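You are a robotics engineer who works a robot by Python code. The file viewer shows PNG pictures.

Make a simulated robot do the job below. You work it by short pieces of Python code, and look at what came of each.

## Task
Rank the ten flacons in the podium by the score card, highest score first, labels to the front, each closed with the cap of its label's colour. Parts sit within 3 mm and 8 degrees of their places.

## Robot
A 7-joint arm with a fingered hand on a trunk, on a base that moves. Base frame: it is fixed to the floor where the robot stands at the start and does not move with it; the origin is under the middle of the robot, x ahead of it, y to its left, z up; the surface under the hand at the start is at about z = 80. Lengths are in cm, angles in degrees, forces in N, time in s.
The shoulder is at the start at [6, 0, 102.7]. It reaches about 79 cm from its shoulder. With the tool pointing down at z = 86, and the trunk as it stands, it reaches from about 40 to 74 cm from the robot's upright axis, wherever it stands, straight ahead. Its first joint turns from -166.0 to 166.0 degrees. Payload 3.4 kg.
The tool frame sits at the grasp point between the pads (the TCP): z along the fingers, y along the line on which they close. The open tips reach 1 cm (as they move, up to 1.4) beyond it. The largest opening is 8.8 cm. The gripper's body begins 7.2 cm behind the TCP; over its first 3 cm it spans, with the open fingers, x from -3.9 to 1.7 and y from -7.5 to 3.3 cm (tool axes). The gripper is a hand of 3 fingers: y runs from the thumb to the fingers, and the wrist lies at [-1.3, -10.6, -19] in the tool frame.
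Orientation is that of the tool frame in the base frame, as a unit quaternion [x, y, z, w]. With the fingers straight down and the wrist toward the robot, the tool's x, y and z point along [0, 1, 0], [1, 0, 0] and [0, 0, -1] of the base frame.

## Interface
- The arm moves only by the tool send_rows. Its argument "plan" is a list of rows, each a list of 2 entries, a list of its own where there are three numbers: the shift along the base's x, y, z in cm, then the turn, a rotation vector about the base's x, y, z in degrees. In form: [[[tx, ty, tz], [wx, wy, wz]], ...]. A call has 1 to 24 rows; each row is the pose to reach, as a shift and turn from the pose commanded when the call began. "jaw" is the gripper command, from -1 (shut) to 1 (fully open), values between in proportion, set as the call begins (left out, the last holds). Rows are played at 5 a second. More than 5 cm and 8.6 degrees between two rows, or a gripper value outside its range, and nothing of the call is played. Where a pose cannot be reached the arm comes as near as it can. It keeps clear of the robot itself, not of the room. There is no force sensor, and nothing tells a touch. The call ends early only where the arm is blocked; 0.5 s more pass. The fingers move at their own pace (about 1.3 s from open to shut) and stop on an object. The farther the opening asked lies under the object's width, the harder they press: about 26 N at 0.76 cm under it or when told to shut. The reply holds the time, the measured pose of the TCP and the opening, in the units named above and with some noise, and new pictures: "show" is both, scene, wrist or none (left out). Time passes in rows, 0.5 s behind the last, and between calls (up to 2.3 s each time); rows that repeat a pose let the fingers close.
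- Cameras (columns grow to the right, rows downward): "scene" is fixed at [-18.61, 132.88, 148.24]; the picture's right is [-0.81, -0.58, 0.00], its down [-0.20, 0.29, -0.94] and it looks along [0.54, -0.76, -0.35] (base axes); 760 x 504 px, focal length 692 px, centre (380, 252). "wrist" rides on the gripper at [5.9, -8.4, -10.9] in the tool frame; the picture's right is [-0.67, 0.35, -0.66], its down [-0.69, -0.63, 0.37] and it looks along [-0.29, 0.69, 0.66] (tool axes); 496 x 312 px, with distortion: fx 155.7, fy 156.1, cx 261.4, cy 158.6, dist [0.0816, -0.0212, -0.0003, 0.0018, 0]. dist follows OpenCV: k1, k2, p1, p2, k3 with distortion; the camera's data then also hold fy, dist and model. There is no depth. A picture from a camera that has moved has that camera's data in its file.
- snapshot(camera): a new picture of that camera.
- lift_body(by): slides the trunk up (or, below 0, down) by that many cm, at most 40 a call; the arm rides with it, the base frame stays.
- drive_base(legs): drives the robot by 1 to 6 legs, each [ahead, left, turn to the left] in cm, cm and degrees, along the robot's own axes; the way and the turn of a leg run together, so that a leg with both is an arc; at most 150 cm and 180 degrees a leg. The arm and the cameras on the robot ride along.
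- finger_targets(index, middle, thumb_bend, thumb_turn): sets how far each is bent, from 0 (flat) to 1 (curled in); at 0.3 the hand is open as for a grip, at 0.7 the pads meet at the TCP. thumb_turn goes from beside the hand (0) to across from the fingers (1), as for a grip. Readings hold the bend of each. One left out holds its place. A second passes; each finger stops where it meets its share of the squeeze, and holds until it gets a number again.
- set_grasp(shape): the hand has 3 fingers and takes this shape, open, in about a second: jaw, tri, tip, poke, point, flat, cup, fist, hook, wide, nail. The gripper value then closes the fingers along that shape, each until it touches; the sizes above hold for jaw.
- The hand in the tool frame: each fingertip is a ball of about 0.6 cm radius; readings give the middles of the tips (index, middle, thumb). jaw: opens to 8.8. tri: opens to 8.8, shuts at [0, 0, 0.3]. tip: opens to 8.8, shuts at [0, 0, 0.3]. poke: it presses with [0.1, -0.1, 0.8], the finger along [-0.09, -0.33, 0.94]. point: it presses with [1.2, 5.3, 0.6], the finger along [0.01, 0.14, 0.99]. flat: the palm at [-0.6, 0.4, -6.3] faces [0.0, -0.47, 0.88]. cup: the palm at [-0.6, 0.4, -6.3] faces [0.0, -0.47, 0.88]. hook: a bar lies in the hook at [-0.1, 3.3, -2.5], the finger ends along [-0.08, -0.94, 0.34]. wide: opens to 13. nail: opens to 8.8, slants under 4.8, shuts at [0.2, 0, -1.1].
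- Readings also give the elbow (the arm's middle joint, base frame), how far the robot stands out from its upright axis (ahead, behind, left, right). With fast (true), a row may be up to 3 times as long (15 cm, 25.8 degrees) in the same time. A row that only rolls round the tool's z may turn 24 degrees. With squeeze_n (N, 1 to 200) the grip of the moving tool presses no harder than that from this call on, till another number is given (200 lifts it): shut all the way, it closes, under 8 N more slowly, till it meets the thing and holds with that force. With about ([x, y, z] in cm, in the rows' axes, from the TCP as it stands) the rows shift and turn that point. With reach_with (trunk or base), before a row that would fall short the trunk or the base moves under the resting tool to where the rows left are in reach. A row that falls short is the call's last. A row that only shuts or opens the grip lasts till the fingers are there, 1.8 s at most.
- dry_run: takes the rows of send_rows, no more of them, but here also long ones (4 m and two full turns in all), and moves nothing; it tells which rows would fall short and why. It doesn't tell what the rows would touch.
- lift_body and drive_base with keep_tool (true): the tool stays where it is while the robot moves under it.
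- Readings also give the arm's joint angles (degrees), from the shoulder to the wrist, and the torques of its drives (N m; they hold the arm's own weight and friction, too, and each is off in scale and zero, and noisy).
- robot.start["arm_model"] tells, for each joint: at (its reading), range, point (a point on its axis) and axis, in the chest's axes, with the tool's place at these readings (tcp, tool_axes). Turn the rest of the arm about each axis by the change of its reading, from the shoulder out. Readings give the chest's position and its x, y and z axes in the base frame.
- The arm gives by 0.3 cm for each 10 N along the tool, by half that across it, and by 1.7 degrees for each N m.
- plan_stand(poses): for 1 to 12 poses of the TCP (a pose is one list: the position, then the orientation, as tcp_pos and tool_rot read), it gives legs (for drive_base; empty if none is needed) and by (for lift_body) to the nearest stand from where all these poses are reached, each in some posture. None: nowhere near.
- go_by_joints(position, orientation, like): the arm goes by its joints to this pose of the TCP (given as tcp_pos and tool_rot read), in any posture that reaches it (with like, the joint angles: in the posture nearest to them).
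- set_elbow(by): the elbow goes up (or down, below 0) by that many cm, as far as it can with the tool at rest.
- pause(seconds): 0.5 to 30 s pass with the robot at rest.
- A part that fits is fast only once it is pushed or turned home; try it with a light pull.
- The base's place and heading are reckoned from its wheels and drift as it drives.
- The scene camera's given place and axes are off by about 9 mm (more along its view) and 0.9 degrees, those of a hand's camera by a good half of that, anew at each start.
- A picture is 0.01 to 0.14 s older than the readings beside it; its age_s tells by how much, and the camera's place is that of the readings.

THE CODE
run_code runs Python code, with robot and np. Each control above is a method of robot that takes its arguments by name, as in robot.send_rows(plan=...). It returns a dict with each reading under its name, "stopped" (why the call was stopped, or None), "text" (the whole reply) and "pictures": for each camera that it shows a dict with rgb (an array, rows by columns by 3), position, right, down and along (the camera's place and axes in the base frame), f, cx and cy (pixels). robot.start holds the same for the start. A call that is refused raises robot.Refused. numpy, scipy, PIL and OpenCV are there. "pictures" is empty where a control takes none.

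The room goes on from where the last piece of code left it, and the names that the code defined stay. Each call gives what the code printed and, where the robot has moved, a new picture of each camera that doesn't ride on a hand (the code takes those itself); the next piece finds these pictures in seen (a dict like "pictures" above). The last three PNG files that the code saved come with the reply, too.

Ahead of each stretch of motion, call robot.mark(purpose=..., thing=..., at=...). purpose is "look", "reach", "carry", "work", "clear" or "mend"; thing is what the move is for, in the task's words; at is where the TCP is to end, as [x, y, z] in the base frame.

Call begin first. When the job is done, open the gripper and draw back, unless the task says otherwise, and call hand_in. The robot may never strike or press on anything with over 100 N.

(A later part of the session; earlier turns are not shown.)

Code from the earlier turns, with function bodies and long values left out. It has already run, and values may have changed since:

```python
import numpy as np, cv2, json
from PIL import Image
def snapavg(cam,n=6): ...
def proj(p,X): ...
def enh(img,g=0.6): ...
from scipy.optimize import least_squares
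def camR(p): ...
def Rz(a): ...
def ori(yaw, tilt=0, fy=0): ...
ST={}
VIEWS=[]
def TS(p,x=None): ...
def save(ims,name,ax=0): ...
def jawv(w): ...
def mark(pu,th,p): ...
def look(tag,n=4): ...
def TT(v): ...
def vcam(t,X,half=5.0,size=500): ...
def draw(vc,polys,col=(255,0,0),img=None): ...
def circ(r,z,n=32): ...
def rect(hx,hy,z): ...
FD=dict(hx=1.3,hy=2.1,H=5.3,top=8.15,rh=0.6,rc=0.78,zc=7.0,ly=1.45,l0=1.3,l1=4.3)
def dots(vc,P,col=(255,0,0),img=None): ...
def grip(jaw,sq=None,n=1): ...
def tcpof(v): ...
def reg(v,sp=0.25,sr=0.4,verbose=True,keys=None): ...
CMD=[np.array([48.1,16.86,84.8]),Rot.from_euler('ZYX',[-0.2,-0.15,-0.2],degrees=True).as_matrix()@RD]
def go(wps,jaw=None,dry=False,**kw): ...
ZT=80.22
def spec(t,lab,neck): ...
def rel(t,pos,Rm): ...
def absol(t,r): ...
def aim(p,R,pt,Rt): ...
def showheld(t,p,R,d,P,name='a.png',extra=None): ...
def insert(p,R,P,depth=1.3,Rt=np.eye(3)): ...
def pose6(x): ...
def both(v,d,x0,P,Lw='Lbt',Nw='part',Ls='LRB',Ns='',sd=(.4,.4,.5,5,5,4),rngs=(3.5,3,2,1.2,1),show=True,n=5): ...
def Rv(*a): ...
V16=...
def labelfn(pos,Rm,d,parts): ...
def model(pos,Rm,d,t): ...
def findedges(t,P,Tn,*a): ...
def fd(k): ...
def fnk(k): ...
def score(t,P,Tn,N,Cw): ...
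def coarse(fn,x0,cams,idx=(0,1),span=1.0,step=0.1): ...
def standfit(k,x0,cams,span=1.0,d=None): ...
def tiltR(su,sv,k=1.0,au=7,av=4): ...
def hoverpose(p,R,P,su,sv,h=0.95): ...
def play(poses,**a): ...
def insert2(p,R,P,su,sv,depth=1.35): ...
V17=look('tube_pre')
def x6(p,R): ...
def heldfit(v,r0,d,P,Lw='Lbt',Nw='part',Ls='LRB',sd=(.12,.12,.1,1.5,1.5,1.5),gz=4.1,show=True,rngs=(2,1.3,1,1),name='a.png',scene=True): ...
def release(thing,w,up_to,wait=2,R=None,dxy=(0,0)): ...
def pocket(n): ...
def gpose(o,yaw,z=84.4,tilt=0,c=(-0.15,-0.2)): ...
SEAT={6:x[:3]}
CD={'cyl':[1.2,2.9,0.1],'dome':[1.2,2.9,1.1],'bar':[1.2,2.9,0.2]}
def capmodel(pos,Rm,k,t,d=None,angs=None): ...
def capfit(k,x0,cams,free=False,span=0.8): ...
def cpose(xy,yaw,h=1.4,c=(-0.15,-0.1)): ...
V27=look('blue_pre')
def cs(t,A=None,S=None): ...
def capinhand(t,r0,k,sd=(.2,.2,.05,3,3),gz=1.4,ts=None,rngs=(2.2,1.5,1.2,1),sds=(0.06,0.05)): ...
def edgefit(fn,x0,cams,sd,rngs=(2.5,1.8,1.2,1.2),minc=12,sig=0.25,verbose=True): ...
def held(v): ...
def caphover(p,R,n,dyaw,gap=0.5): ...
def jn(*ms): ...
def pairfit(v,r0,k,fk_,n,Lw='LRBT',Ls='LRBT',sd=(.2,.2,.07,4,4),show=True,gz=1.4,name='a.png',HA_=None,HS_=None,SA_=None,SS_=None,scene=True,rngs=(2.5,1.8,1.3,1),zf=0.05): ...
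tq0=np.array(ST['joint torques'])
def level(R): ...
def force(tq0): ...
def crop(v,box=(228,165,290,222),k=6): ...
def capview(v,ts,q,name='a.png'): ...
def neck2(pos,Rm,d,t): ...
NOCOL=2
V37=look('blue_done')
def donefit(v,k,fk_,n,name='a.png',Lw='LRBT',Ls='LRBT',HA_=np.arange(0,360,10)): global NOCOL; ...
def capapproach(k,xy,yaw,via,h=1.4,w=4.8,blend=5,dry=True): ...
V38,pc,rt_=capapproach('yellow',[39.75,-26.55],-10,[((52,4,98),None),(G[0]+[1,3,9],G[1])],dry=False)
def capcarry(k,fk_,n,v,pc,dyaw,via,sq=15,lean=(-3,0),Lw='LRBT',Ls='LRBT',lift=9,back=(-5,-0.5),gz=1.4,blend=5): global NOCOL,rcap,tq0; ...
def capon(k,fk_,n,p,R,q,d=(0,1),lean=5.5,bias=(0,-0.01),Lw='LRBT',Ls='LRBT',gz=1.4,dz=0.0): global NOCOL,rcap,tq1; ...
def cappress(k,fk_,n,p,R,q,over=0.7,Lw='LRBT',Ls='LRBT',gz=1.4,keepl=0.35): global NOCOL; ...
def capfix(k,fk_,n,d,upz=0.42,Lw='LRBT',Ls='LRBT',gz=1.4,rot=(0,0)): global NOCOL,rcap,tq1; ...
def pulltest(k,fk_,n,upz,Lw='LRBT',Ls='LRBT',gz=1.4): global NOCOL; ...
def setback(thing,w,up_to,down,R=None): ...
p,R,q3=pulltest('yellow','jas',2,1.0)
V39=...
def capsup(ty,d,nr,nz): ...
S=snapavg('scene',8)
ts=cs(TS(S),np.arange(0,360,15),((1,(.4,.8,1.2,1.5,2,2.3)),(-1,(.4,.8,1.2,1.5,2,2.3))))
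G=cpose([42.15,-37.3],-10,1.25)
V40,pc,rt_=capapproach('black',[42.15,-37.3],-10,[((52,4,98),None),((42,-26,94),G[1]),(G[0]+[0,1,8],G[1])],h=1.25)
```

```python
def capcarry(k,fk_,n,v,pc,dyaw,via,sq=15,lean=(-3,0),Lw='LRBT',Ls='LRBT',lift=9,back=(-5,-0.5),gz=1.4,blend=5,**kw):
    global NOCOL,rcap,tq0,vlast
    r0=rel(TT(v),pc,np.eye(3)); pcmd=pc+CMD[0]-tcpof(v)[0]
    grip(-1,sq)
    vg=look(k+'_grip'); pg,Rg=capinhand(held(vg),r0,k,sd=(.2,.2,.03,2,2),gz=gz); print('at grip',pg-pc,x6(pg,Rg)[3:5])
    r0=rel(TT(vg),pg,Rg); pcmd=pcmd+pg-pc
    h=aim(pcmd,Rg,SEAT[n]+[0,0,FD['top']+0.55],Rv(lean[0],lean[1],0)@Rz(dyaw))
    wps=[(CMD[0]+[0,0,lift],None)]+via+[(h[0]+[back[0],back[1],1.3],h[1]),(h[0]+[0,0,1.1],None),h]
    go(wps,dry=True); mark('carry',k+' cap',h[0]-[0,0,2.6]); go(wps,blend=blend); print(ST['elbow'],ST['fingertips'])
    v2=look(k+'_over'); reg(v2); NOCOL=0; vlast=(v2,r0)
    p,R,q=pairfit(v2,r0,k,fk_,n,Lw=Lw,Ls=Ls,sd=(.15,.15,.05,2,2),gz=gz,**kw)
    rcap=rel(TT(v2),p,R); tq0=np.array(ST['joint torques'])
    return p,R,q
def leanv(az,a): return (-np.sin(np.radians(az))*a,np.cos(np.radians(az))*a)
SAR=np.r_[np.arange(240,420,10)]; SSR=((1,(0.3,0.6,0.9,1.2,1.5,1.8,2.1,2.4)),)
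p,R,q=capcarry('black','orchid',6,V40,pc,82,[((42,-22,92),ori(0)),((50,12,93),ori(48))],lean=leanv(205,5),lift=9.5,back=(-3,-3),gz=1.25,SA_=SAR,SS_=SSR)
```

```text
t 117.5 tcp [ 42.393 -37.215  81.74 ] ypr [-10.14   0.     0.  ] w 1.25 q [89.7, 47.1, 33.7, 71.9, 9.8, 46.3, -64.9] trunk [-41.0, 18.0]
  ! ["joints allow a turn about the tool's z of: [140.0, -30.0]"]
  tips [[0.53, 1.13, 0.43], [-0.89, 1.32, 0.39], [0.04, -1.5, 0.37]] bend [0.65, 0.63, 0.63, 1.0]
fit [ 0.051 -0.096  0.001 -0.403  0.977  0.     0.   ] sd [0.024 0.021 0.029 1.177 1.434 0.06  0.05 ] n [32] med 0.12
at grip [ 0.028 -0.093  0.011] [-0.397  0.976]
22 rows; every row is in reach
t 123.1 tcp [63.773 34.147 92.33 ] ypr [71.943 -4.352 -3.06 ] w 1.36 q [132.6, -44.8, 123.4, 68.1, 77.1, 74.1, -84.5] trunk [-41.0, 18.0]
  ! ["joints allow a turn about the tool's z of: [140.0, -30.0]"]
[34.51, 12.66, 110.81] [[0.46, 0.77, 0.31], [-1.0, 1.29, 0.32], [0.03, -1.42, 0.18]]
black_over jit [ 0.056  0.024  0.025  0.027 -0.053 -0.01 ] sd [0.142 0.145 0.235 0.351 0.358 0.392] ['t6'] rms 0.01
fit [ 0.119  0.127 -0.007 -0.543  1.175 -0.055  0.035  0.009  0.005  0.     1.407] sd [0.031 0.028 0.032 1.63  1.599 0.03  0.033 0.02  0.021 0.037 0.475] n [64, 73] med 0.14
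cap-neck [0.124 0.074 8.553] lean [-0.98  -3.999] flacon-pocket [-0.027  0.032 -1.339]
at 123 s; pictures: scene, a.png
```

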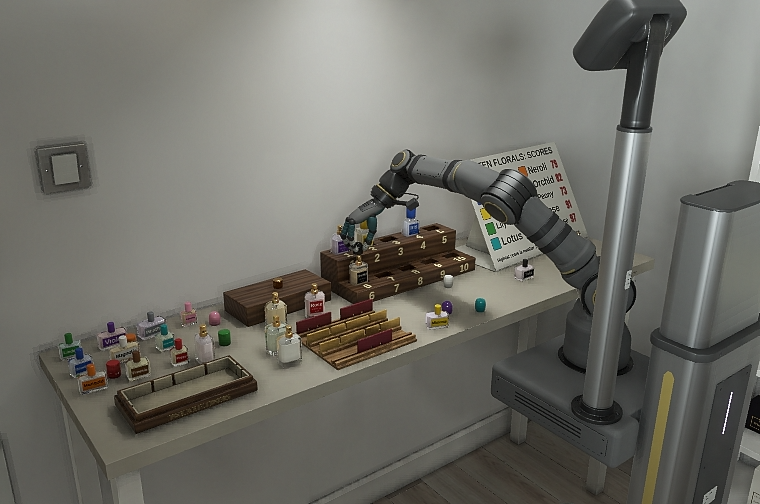

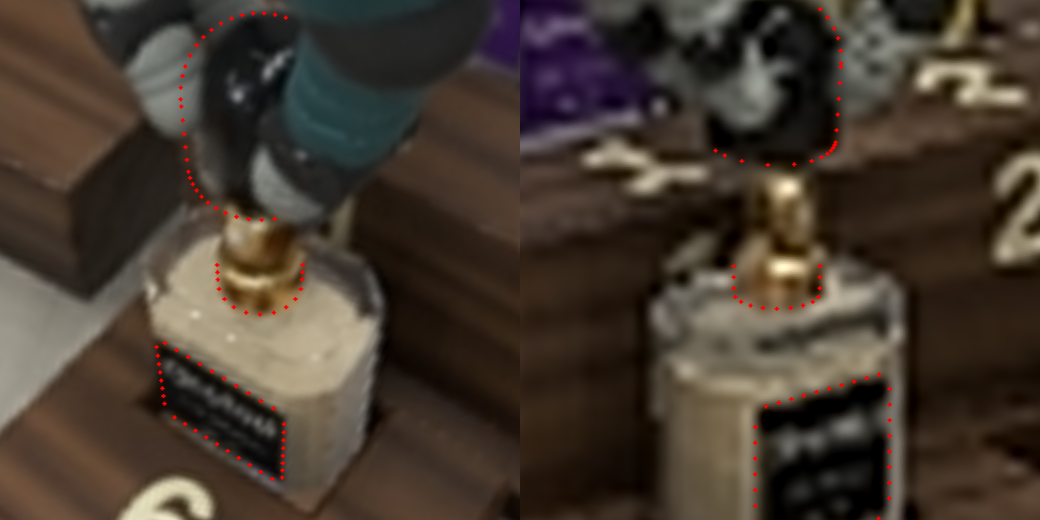

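```python
byt={v['tag']:v for v in VIEWS}
vo=byt['black_over']; vo2=look('black_over2',10); vo2['jit']=vo['jit']; print(vo['position']-vo2['position'])
a=np.hstack([enh(crop(v,k=8),0.55) for v in (byt['black_pre'],byt['black_grip'],vo2)])
S=snapavg('scene',10); ts=TS(S)
b=np.hstack([enh(draw(vcam(c,q+[0,0,9],3,600),[np.array([q+[0,0,6],q+[0,0,12]])],(255,0,0)),0.55) for c in (TT(vo2),ts)])
save([a,b],'a.png')
```

```text
[ 0.  0. -0.]
at 123 s; pictures: a.png
```

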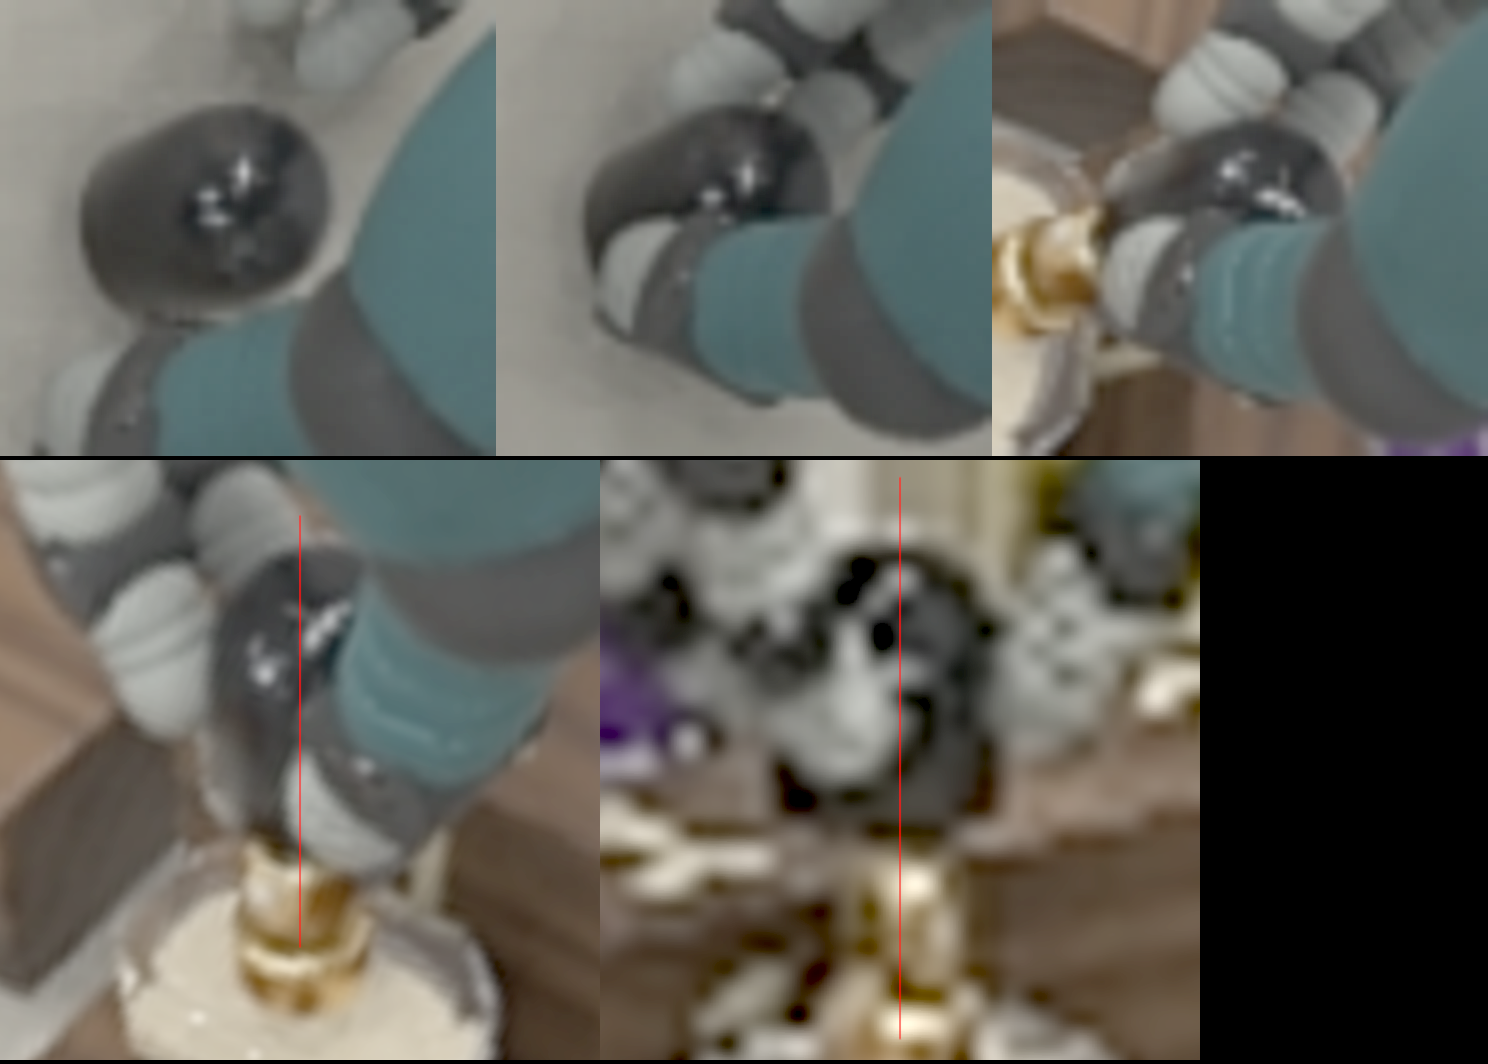

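```python
def manfit(k,r0,t,sets,q,sd=(.3,.3,.1,6,6),gz=1.3,d=None,sig=0.04):
    p0,R0_=absol(t,r0); g=p0+R0_@[0,0,gz]
    def pose(x): R=Rv(x[3],x[4],0)@R0_; return g+x[:3]-R@[0,0,gz],R
    def f(x):
        p,R=pose(x); r=[]
        for i,(vc,pts) in enumerate(sets):
            c=cs(vc,np.arange(0,360,3),()); P,Tn,N,_=capmodel(p+(x[5]*vc['right']+x[6]*vc['down'] if i==1 else 0),R,k,c,d)
            uv=proj(vc,P); n=proj(vc,P+0.01*N)-uv; n/=np.linalg.norm(n,axis=1)[:,None]
            sc=vc['f']/np.linalg.norm(p-vc['position'])
            r.append(np.max(((np.array(pts,float)[:,None]-uv[None])*n[None]).sum(2),1)/sc/(sig*(1.5 if i==1 else 1)))
        return np.r_[np.concatenate(r),x/np.r_[sd,.05,.05]]
    s=least_squares(f,np.zeros(7),x_scale=np.r_[sd,.05,.05],diff_step=None); p,R=pose(s.x)
    print(s.x,np.sqrt(np.diag(np.linalg.inv(s.jac.T@s.jac))),'res',s.fun[:-7].round(1)); print('cap-neck',p-q,'lean',x6(p,R)[3:5]); return p,R
vcw=vcam(TT(vo2),q+[0,0,9],3,600); vcs=vcam(ts,q+[0,0,9],3,600)
pw=np.array([(300,549),(260,562),(232,600),(215,660),(208,720),(201,775),(215,820),(270,845),(340,549)])-[0,460]
ps_=np.array([(900,547),(860,552),(950,560),(985,610),(992,680),(995,760),(985,805),(940,825),(880,828),(820,820),(780,790)])-[600,460]
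p,R=manfit('black',vlast[1],TT(vo2),[(vcw,pw),(vcs,ps_)],q,d=[1.19,2.77,1.2,0.1])
save([enh(dots(vc,capmodel(p,R,'black',cs(vc,np.arange(0,360,10)))[0]),0.55) for vc in (vcw,vcs)],'a.png',1)
```

```text
[ 0.486  0.006 -0.137  6.317  7.131 -0.03   0.007] [0.04  0.03  0.038 1.838 2.111 0.041 0.037] res [-0.   1.7  0.2 -0.7 -1.4 -0.3  1.9 -1.1 -1.5 -2.1 -2.7 -0.8 -1.3 -1.2  0.6 -0.3 -1.1 -0.7 -0.7 -3.5]
cap-neck [0.355 0.107 8.436] lean [ 8.912 -3.985]
at 123 s; pictures: a.png
```

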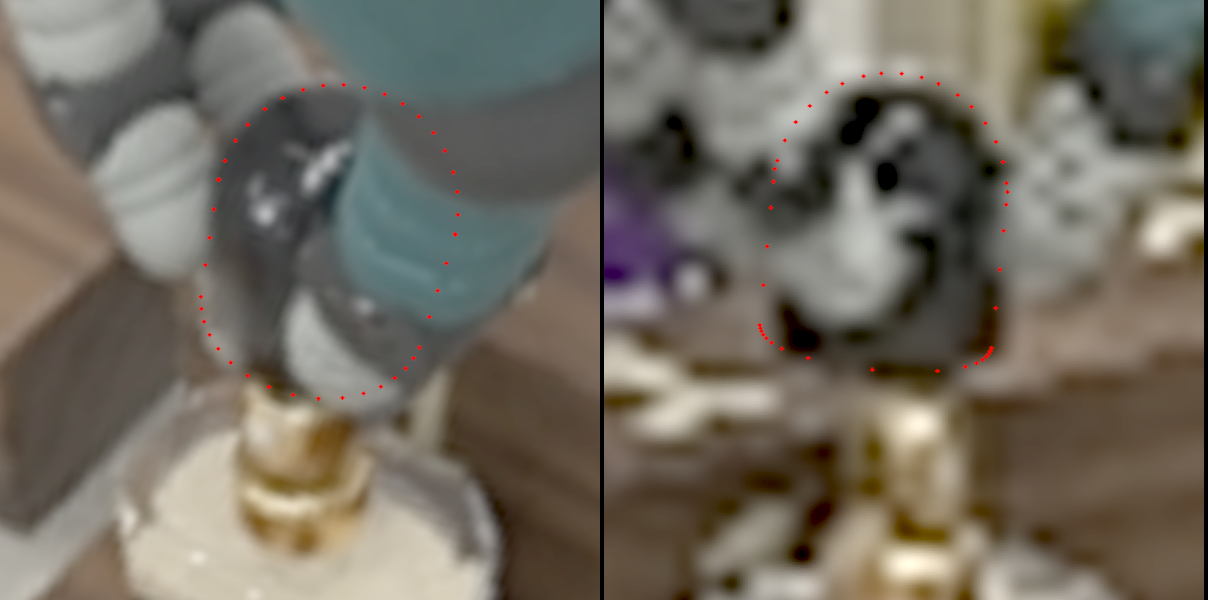

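```python
def leanof(R): return np.degrees(R[:2,2])   # direction in which the top leans (u,v)
def x6(p,R):
    l=leanof(R); return np.r_[p,-l[1],l[0],np.degrees(np.arctan2(level(R)[1,0],level(R)[0,0]))] if np.linalg.norm(l)>1e-6 else np.r_[p,0,0,np.degrees(np.arctan2(R[1,0],R[0,0]))]
p=q+[0.30,0.09,8.45]; R=Rv(4.5,4.2,0)@level(R)
rcap=rel(TT(vo2),p,R); d=np.array([0.7,-0.7])
play([aim(p,R,q+np.r_[d*o,h],R) for o,h in ((0.0,8.35),(0.03,8.0),(0.04,7.5),(0.05,7.0))])
v=look('black_mid',10); reg(v); print(ST['fingertips'],'F',force(tq0))
pp,RR=absol(TT(v),rcap); NOCOL=1
S=snapavg('scene',10); ts=TS(S)
x=edgefit(lambda x,t: model(x[:3],Rz(x[3]),fd('orchid'),t),np.r_[q,1],[spec(TT(v),'LRBT','')],[.1,.1,.03,1],minc=6); print(x[:3]-q,pp-q)
vcw=vcam(TT(v),q+[0,0,7.5],3,600); vcs=vcam(ts,q+[0,0,7.5],3,600)
save([enh(draw(vc,[circ(0.76,5.7)+q,np.array([q+[0,0,5],q+[0,0,10.5]])],(0,255,0),dots(vc,capmodel(pp,RR,'black',cs(vc,np.arange(0,360,10)))[0])),0.55) for vc in (vcw,vcs)],'a.png',1)
```

```text
t 124.4 tcp [63.647 33.95  90.89 ] ypr [71.943 -4.352 -3.06 ] w 1.43 q [131.6, -44.9, 123.7, 71.4, 77.9, 72.5, -87.1] trunk [-41.0, 18.0]
  ! ["joints allow a turn about the tool's z of: [140.0, -30.0]"]
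black_mid jit [ 0.117  0.025  0.047  0.033 -0.098 -0.026] sd [0.147 0.144 0.236 0.358 0.379 0.393] ['t6'] rms 0.02
[[0.5, 0.8, 0.21], [-1.0, 1.29, 0.32], [0.03, -1.42, 0.18]] F [-1.039 -0.575  1.507]
fit [64.21  33.953 82.449  1.505] sd [0.018 0.026 0.029 0.511] n [32] med 0.07
[-0.003 -0.009  0.004] [ 0.034 -0.066  6.909]
at 124 s; pictures: scene, a.png
```

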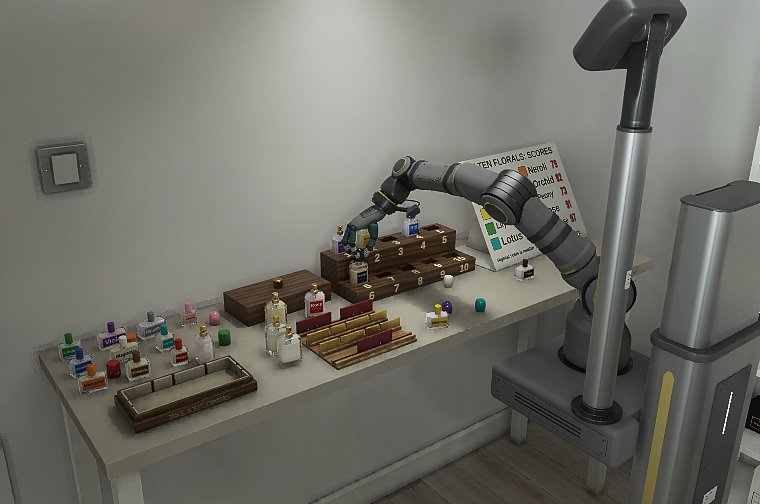

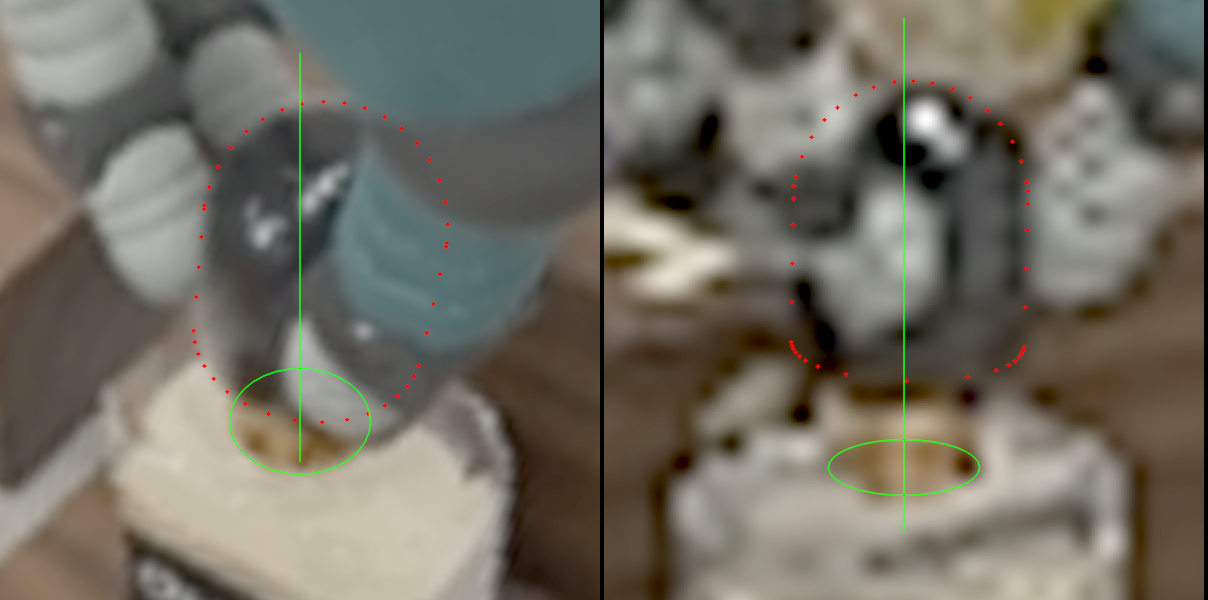

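```python
SW=((0.10,6.68),(0.10,6.52),(-0.01,6.45),(-0.15,6.39),(-0.13,6.26),(-0.04,6.05))
play([aim(pp,RR,q+np.r_[d*o,h],RR) for o,h in SW])
v=look('black_on',8); reg(v); print(ST['fingertips'],'F',force(tq0)); tq1=np.array(ST['joint torques'])
def overlay(v,k,fk_,q,name='a.png',zc=7.2,Lw='LRBT'):
    pp,RR=absol(TT(v),rcap); S=snapavg('scene',8); ts=TS(S)
    if Lw: x=edgefit(lambda x,t: model(x[:3],Rz(x[3]),fd(fk_),t),np.r_[q,0],[spec(TT(v),Lw,'')],[.1,.1,.03,2],minc=6,verbose=False); print('flacon shift',x[:3]-q)
    print('cap if rigid',pp-q)
    save([enh(draw(vc,[circ(0.76,5.7)+q],(0,255,0),dots(vc,capmodel(pp,RR,k,cs(vc,np.arange(0,360,10)))[0])),0.6) for vc in (vcam(TT(v),q+[0,0,zc],2.8,420),vcam(ts,q+[0,0,zc],2.8,420))],name,1)
    return pp,RR
pp,RR=overlay(v,'black','orchid',q)
```

```text
t 126.1 tcp [63.566 34.072 90.38 ] ypr [71.942 -4.243 -3.095] w 1.37 q [131.4, -45.1, 123.8, 72.1, 78.3, 71.8, -87.7] trunk [-41.0, 18.0]
  ! ["joints allow a turn about the tool's z of: [140.0, -40.0]"]
black_on jit [ 0.061 -0.044  0.004 -0.031 -0.047 -0.03 ] sd [0.14  0.143 0.229 0.36  0.364 0.392] ['t6'] rms 0.01
[[0.54, 0.73, 0.4], [-0.9, 1.37, 0.29], [-0.13, -1.39, 0.23]] F [ 0.71  -0.276  6.596]
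flacon shift [-0.015 -0.051 -0.008]
cap if rigid [-0.001  0.042  6.433]
at 126 s; pictures: scene, a.png
```

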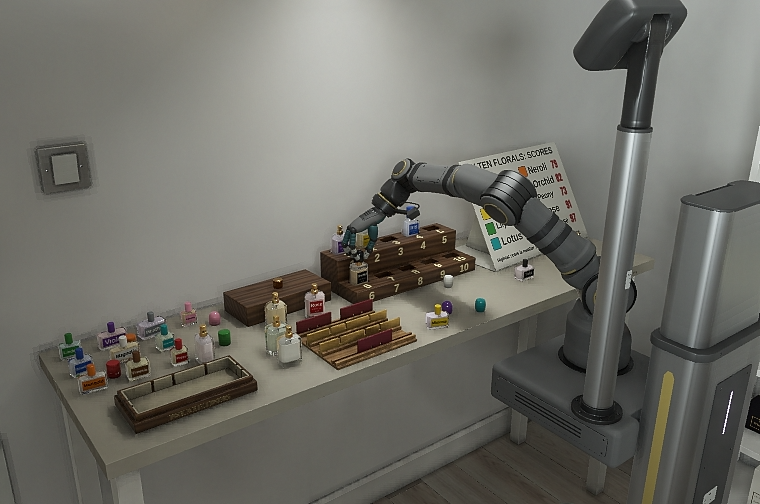

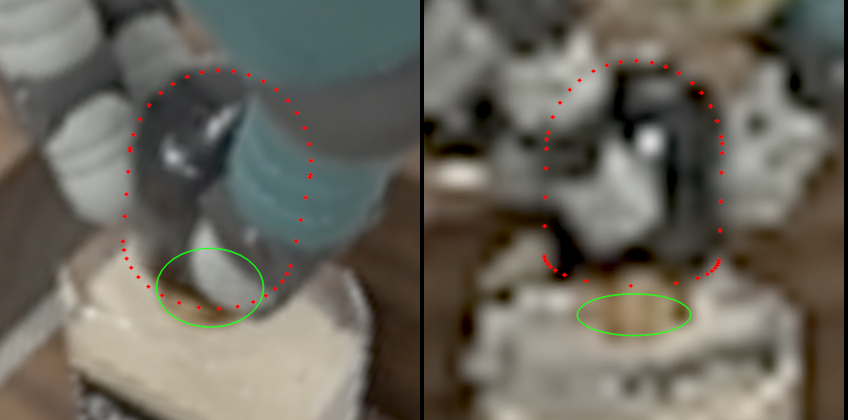

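```python
v=look('black_on2',16); reg(v,verbose=False); S=snapavg('scene',16); ts=TS(S)
def ruler(vc,X):
    im=enh(vc['rgb'],0.6).copy(); n=im.shape[0]
    for i in range(0,n,50):
        cv2.line(im,(i,0),(i,8),(255,255,0),1); cv2.line(im,(0,i),(8,i),(255,255,0),1)
        if i%100==0: cv2.putText(im,str(i),(i+2,20),0,0.4,(255,255,0),1); cv2.putText(im,str(i),(10,i+4),0,0.4,(255,255,0),1)
    return im
vcw=vcam(TT(v),q+[0,0,7.3],2.5,600); vcs=vcam(ts,q+[0,0,7.3],2.5,600)
a=np.hstack([draw(vc,[circ(0.76,5.7)[::2]+q],(0,255,0),ruler(vc,q)) for vc in (vcw,vcs)])
byt={w['tag']:w for w in VIEWS}
b=np.hstack([enh(crop(byt[n],(232,170,282,212),8),0.55) for n in ('black_over2','black_mid','black_on2')])
save([a,b],'a.png')
```

```text
at 126 s; pictures: a.png
```

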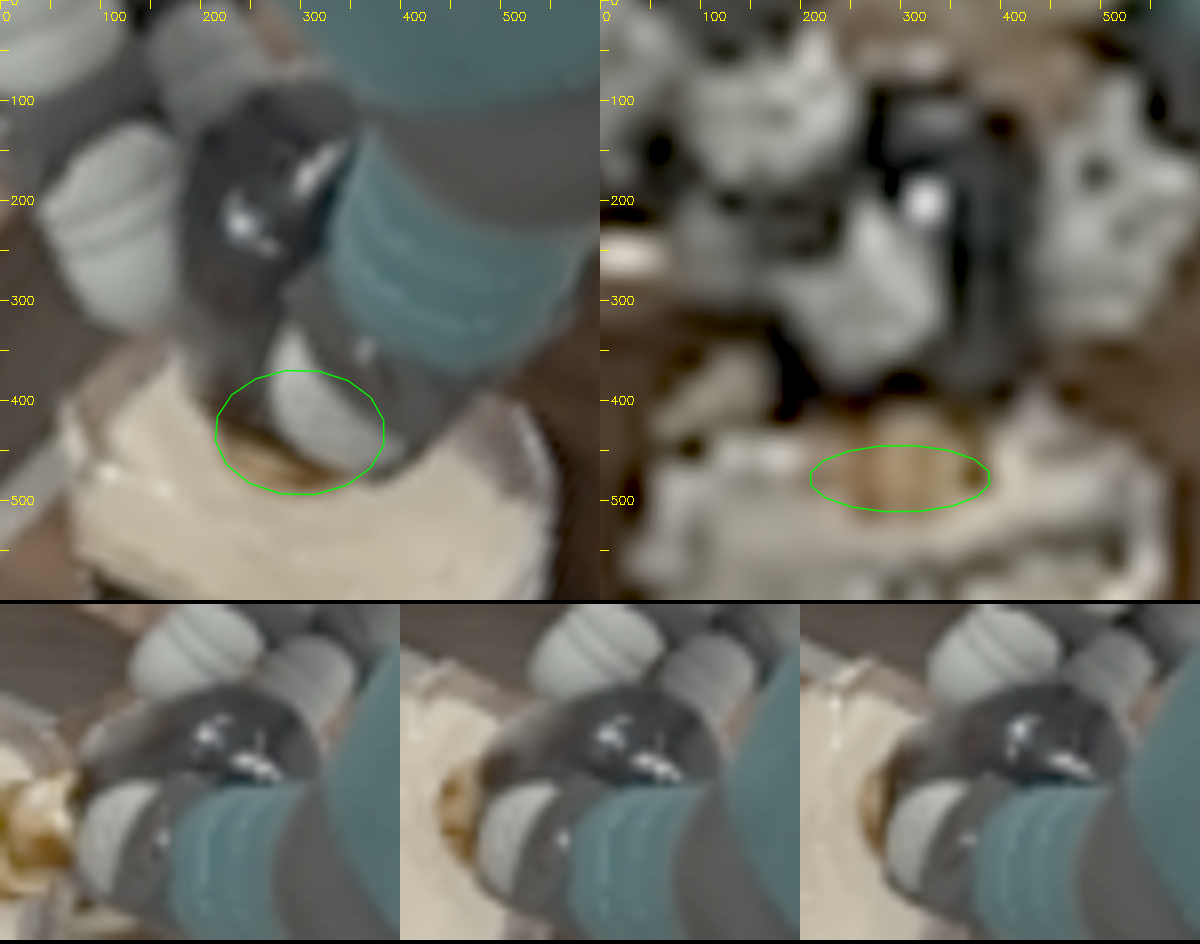

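```python
mark('mend','black cap',CMD[0])
c0,R0c=CMD[0].copy(),CMD[1].copy()
play([(c0+[0,0,0.4],R0c),(c0+[0,0,0.68],R0c)])
v=look('black_ease',16); reg(v,verbose=False); S=snapavg('scene',16); ts=TS(S); print(ST['fingertips'],'F',force(tq0))
x=edgefit(lambda x,t: model(x[:3],Rz(x[3]),fd('orchid'),t),np.r_[q,1],[spec(TT(v),'LRBT','')],[.1,.1,.03,1],minc=6); print(x[:3]-q,absol(TT(v),rcap)[0]-q)
vcw=vcam(TT(v),q+[0,0,7.3],2.5,600); vcs=vcam(ts,q+[0,0,7.3],2.5,600)
pp,RR=absol(TT(v),rcap)
save([dots(vc,capmodel(pp,RR,'black',cs(vc,np.arange(0,360,15)))[0],img=draw(vc,[circ(0.76,5.7)[::2]+q],(0,255,0),ruler(vc,q))) for vc in (vcw,vcs)],'a.png',1)
```

```text
t 127.1 tcp [63.542 33.949 90.69 ] ypr [72.051 -4.241 -3.1  ] w 1.35 q [131.5, -44.9, 123.5, 71.6, 78.0, 72.4, -87.2] trunk [-41.0, 18.0]
  ! ["joints allow a turn about the tool's z of: [140.0, -30.0]"]
[[0.48, 0.6, 0.21], [-0.87, 1.21, 0.19], [-0.03, -1.17, 0.25]] F [-0.511 -0.534  0.413]
fit [64.23  33.867 82.444  1.047] sd [0.018 0.024 0.029 0.489] n [34] med 0.05
[ 0.017 -0.096 -0.002] [-0.003 -0.048  6.799]
at 127 s; pictures: scene, a.png
```

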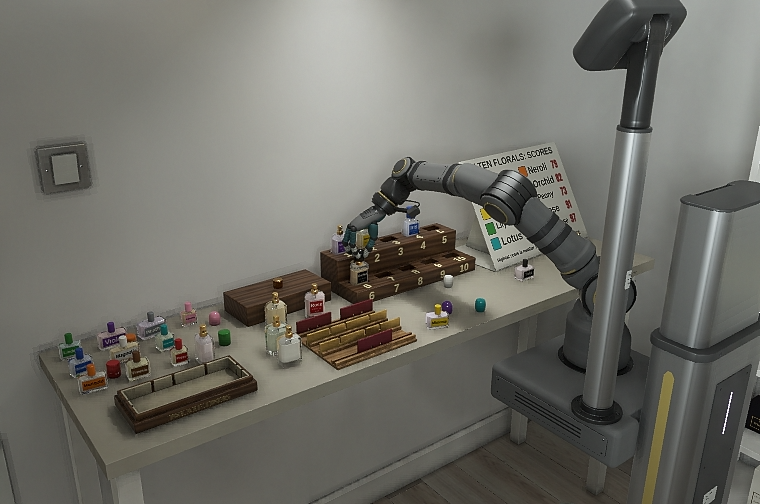

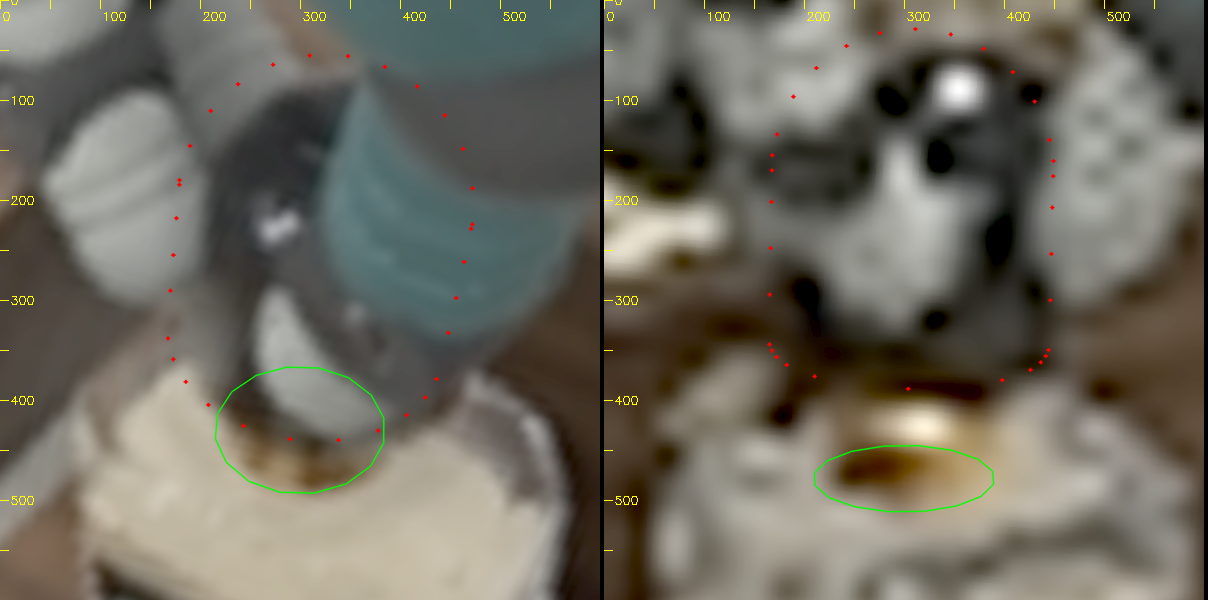

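```python
grip(jawv(4.2),n=3)
v=look('black_free',12); reg(v,verbose=False); S=snapavg('scene',12); ts=TS(S)
x=edgefit(lambda x,t: model(x[:3],Rz(x[3]),fd('orchid'),t),np.r_[q,1],[spec(TT(v),'LRBT','')],[.1,.1,.03,1],minc=6); print(x[:3]-q)
vcw=vcam(TT(v),q+[0,0,7.3],2.5,600); vcs=vcam(ts,q+[0,0,7.3],2.5,600)
save([dots(vc,capmodel(q+[0,0,5.7],np.eye(3),'black',cs(vc,np.arange(0,360,15)))[0],img=draw(vc,[circ(0.76,5.7)[::2]+q],(0,255,0),ruler(vc,q))) for vc in (vcw,vcs)],'a.png',1)
```

```text
t 129.1 tcp [63.555 33.942 90.69 ] ypr [72.051 -4.241 -3.1  ] w 4.12 q [131.5, -44.9, 123.5, 71.6, 78.0, 72.4, -87.2] trunk [-41.0, 18.0]
  ! ["joints allow a turn about the tool's z of: [140.0, -30.0]"]
  tips [[0.5, 2.76, 0.29], [-1.01, 2.73, 0.33], [0.03, -2.79, 0.17]] bend [0.51, 0.51, 0.53, 1.0]
fit [64.213 33.905 82.447  1.593] sd [0.018 0.026 0.029 0.522] n [32] med 0.06
[-0.001 -0.057  0.001]
at 129 s; pictures: scene, a.png
```

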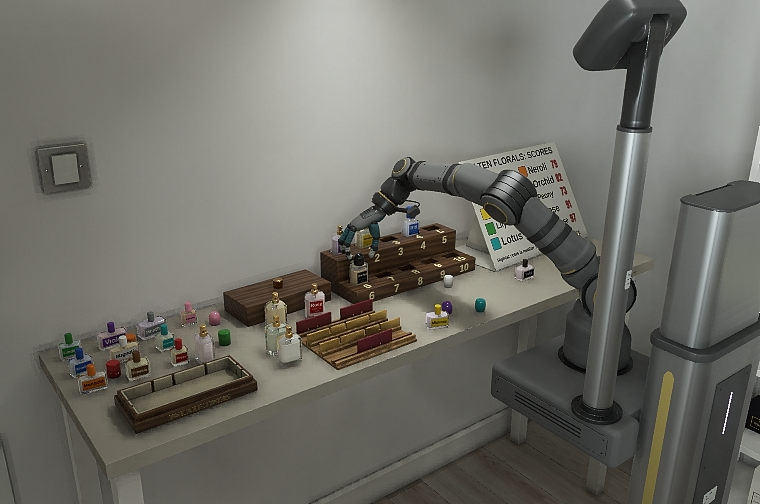

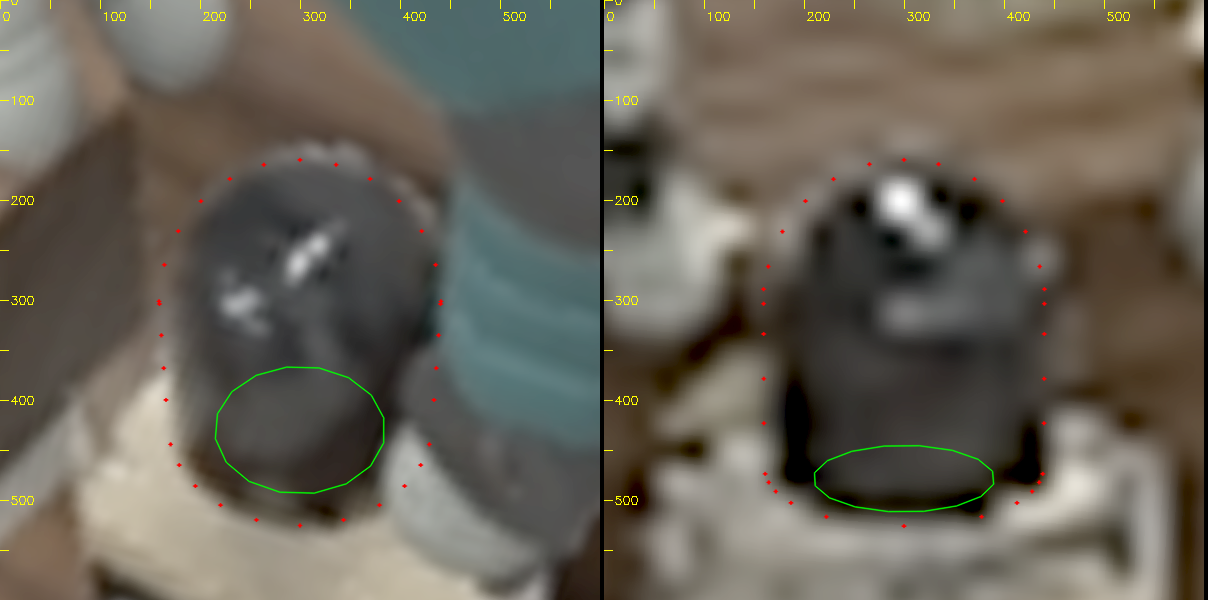

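```python
def truetcp(v): return tcpof(v)[0]+v.get('jit',np.zeros(6))[:3]
off=CMD[0]-truetcp(v); print(off)
Rg=ori(78); qc=np.array([64.23,33.91,82.444])
G=qc+[0,0,5.75+1.15+0.3]-Rg@[-0.05,-0.1,0]+off
mark('work','black cap',G-[0,0,0.8])
go([(G,Rg)],vmax=0.7,wmax=3,a0=0.6,vend=0.6)
grip(-1,15); tq1=np.array(ST['joint torques'])
v=look('black_regrip'); reg(v,verbose=False); rcap=rel(TT(v),qc+[0,0,5.75],np.eye(3))
c0,R0c=CMD[0].copy(),CMD[1].copy()
play([(c0-[0,0,dz],R0c) for dz in (0.3,0.6,0.85)])
v=look('black_press',8); reg(v,verbose=False); print(ST['fingertips'],'F',force(tq1))
pp,RR=overlay(v,'black','orchid',qc)
```

```text
[-0.043  0.131 -0.202]
t 130.6 tcp [64.177 34.097 89.54 ] ypr [77.843  0.192 -0.169] w 4.12 q [137.7, -53.4, 123.3, 57.7, 79.0, 81.8, -84.2] trunk [-41.0, 18.0]
  ! ["joints allow a turn about the tool's z of: [140.0, -20.0]"]
t 132.4 tcp [64.184 34.109 89.55 ] ypr [77.843  0.192 -0.169] w 1.67 q [137.7, -53.4, 123.3, 57.7, 79.0, 81.8, -84.2] trunk [-41.0, 18.0]
  ! ["joints allow a turn about the tool's z of: [140.0, -20.0]"]
  tips [[0.5, 1.43, 0.37], [-1.03, 1.07, 0.33], [-0.02, -1.76, 0.29]] bend [0.63, 0.65, 0.6, 1.0]
t 133.3 tcp [64.238 34.137 89.26 ] ypr [77.733 -0.088 -0.332] w 1.56 q [137.7, -53.5, 123.3, 58.1, 79.3, 81.4, -84.8] trunk [-41.0, 18.0]
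  ! ["joints allow a turn about the tool's z of: [140.0, -20.0]"]
[[0.5, 1.16, 0.29], [-0.95, 1.1, 0.28], [-0.01, -1.58, 0.26]] F [-0.666  0.129 13.677]
flacon shift [-0.003  0.033 -0.   ]
cap if rigid [-0.002 -0.051  5.624]
at 133 s; pictures: scene, a.png
```

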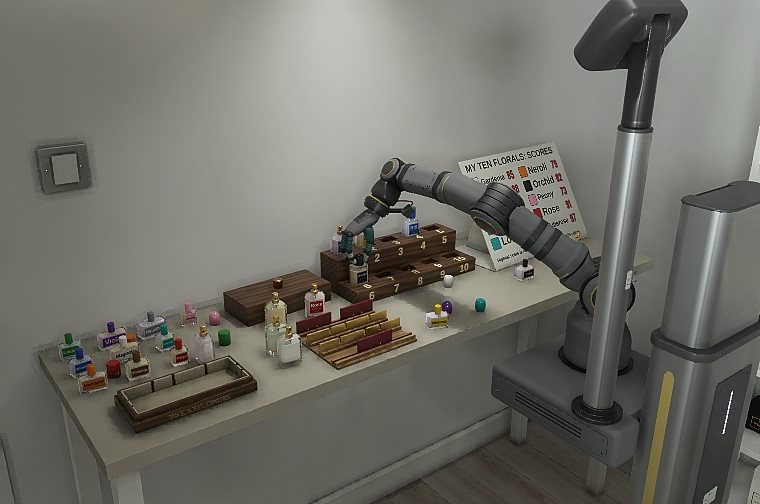

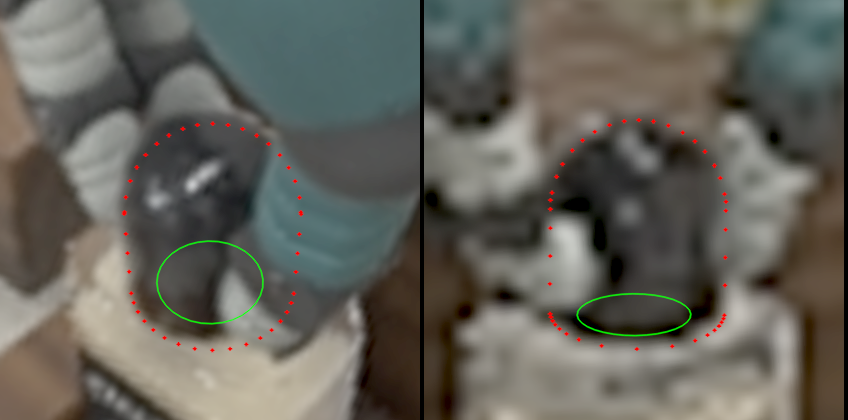

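```python
def labelz(fk_,q,Ls='LRBT'):
    S=snapavg('scene',5); ts=spec(TS(S),Ls,'')
    fn=lambda x,t: model(q+x[0]*camR(ts)[:,0]+[0,0,x[1]],np.eye(3),fd(fk_),t)
    best=max(np.arange(-0.3,0.8,0.05),key=lambda z: score(ts,*fn([0,z],ts)))
    return edgefit(fn,[0,best],[ts],[.15,.3],minc=5,rngs=(1.5,1),verbose=False)[1]
def pull(fk_,q,upz,Ls='LRBT'):
    z0=labelz(fk_,q,Ls); c0,R0c=CMD[0].copy(),CMD[1].copy()
    play([(c0+[0,0,d*upz],R0c) for d in (0.5,0.85,1)])
    dz=labelz(fk_,q,Ls)-z0; print('flacon rose by',round(dz,2)); return dz
dz=pull('orchid',qc,1.15)
if dz>0.15:
    setback('black cap',4.3,93.0,dz+0.15)
    v=look('black_done'); reg(v,verbose=False); rcap=rel(TT(v),qc+[0,0,5.72],np.eye(3)); overlay(v,'black','orchid',qc)
```

```text
t 134.3 tcp [64.157 34.195 89.68 ] ypr [77.844  0.251  0.052] w 1.41 q [137.8, -53.5, 123.1, 57.3, 79.0, 82.1, -83.9] trunk [-41.0, 18.0]
  ! ["joints allow a turn about the tool's z of: [140.0, -20.0]"]
flacon rose by 0.17
t 135.7 tcp [64.176 34.033 89.55 ] ypr [77.844  0.251  0.052] w 1.44 q [137.6, -53.4, 123.1, 57.8, 79.1, 81.8, -84.2] trunk [-41.0, 18.0]
  ! ["joints allow a turn about the tool's z of: [140.0, -20.0]"]
t 138.5 tcp [64.136 34.062 92.96 ] ypr [77.844  0.251  0.052] w 4.08 q [139.8, -52.6, 122.3, 51.5, 78.5, 85.6, -79.6] trunk [-41.0, 18.0]
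  ! ["joints allow a turn about the tool's z of: [130.0, -10.0]"]
flacon shift [0.073 0.035 0.004]
cap if rigid [0.   0.   5.72]
at 138 s; pictures: scene, a.png
```

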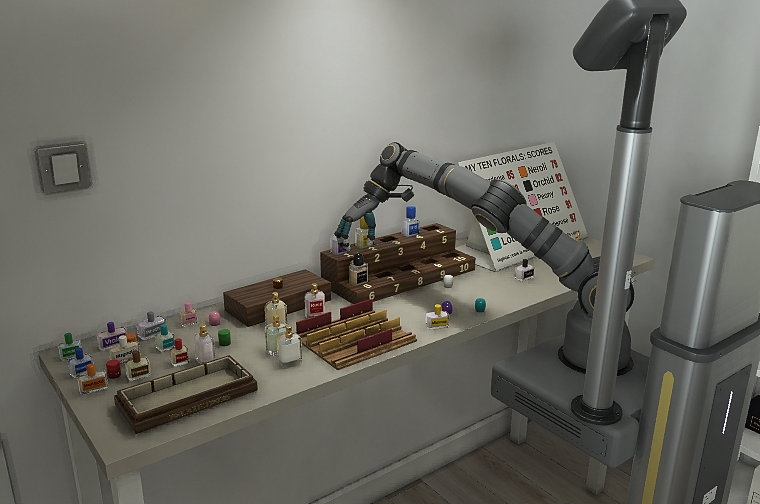

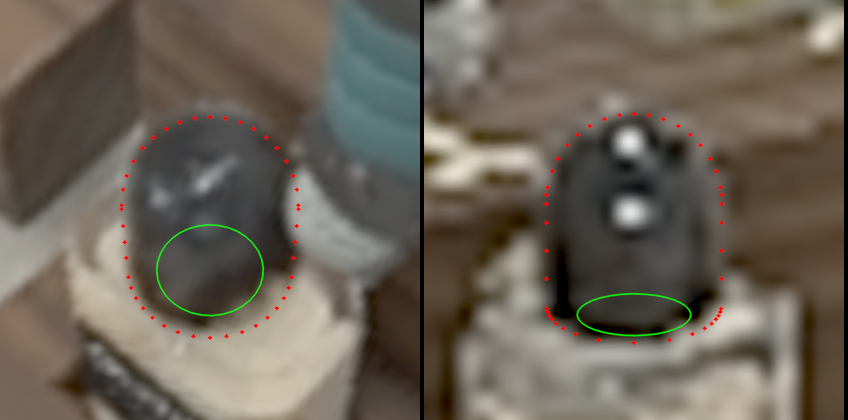

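```python
byt={w['tag']:w for w in VIEWS}
cams=[spec(TT(V38),'L','full'),spec(TT(V40),'LRBT','full'),spec(TT(V27),'','full'),spec(TT(V16),'','full')]
xl=standfit('lotus',[48.2,-26.9,3],cams[:2])
save([dots(vc,model(np.r_[xl[:2],ZT],Rz(xl[2]),fd('lotus'),t)[0]) for t in cams[:3] for vc in [vcam(t,(xl[0],xl[1],84.3),5,420)]],'a.png',1)
def gpose2(o,yaw,tilt=0,h=3.85,c=(-0.15,-0.1)):
    R=ori(yaw,tilt,o[2]); return np.r_[o[:2],ZT+h]-R@[c[0],c[1],0.3],R
G=gpose2(xl,-90,18)
wps=[((54,20,96),ori(35)),((48,-8,95),ori(-45,8)),(G[0]+[0,2,9],G[1]),(G[0]+[0,0,6.3],None)]
go(wps,dry=True,blend=6); go(wps+[G],dry=True,blend=6)
```

```text
coarse [ 48.2 -27.    3. ] 62.2
fit [ 48.17  -26.961   3.208] sd [0.01  0.009 0.429] n [32, 52] med 0.2
25 rows; every row is in reach
26 rows; every row is in reach
at 138 s; pictures: scene, a.png
```

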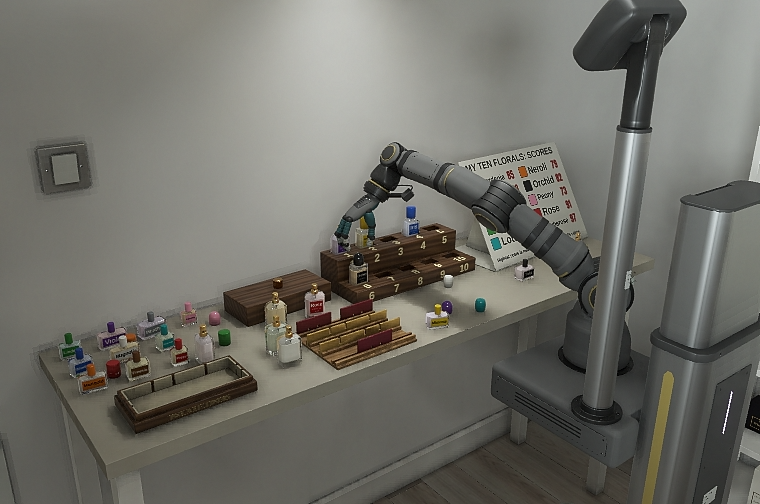

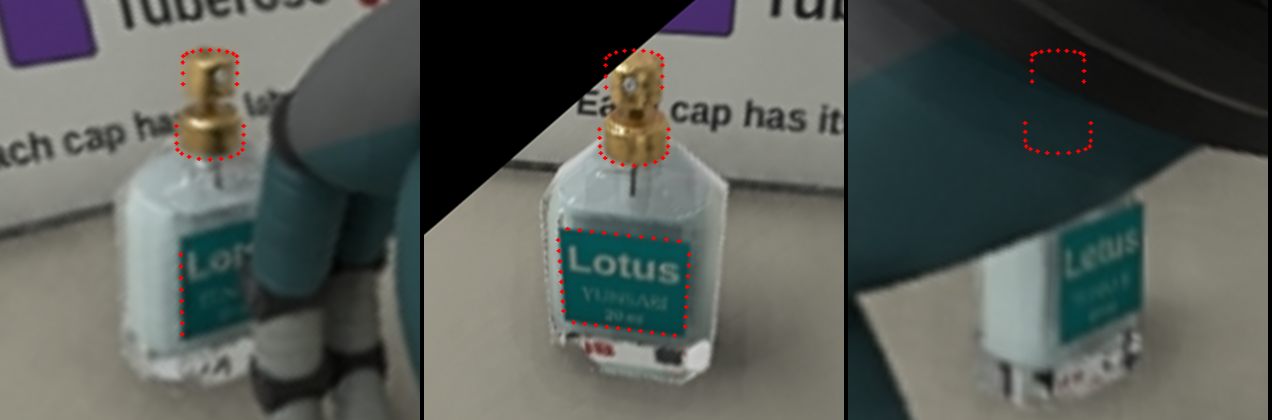

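```python
mark('reach','Lotus flacon',G[0]); go(wps,jaw=jawv(6.5),blend=6,wmax=8.3,vmax=4.7); print(ST['elbow'])
V41=look('lotus_hover'); t=spec(TT(V41),'','full'); print(tcpof(V41)[0],CMD[0],ST['fingertips'])
xl2=standfit('lotus',xl,[t],0.5)
vc=vcam(t,(xl2[0],xl2[1],84.3),4.8,520); im=dots(vc,model(np.r_[xl2[:2],ZT],Rz(xl[2]),fd('lotus'),t)[0])
Image.fromarray(draw(vc,[rect(1.33,2.1,z)@Rz(xl[2]).T+np.r_[xl2[:2],ZT] for z in (0,)],(0,0,255),im)).save('a.png')
```

```text
t 143.5 tcp [ 48.048 -27.085  90.87 ] ypr [-87.019   0.115  18.189] w 6.62 q [160.2, -46.9, 90.2, 103.9, 63.1, 42.1, 5.0] trunk [-41.0, 18.0]
  ! ["joints allow a turn about the tool's z of: [20.0, -20.0]"]
[34.87, 2.81, 111.27]
[ 48.232 -27.033  91.031] [ 48.226 -27.058  90.702] [[0.54, 3.76, 0.31], [-0.92, 3.78, 0.27], [0.01, -4.0, 0.35]]
coarse [ 48.17  -27.061   3.208] 21.6
fit [ 48.184 -27.103   3.208] sd [ 0.014  0.024 10.   ] n [23] med 0.16
at 144 s; pictures: scene, a.png
```

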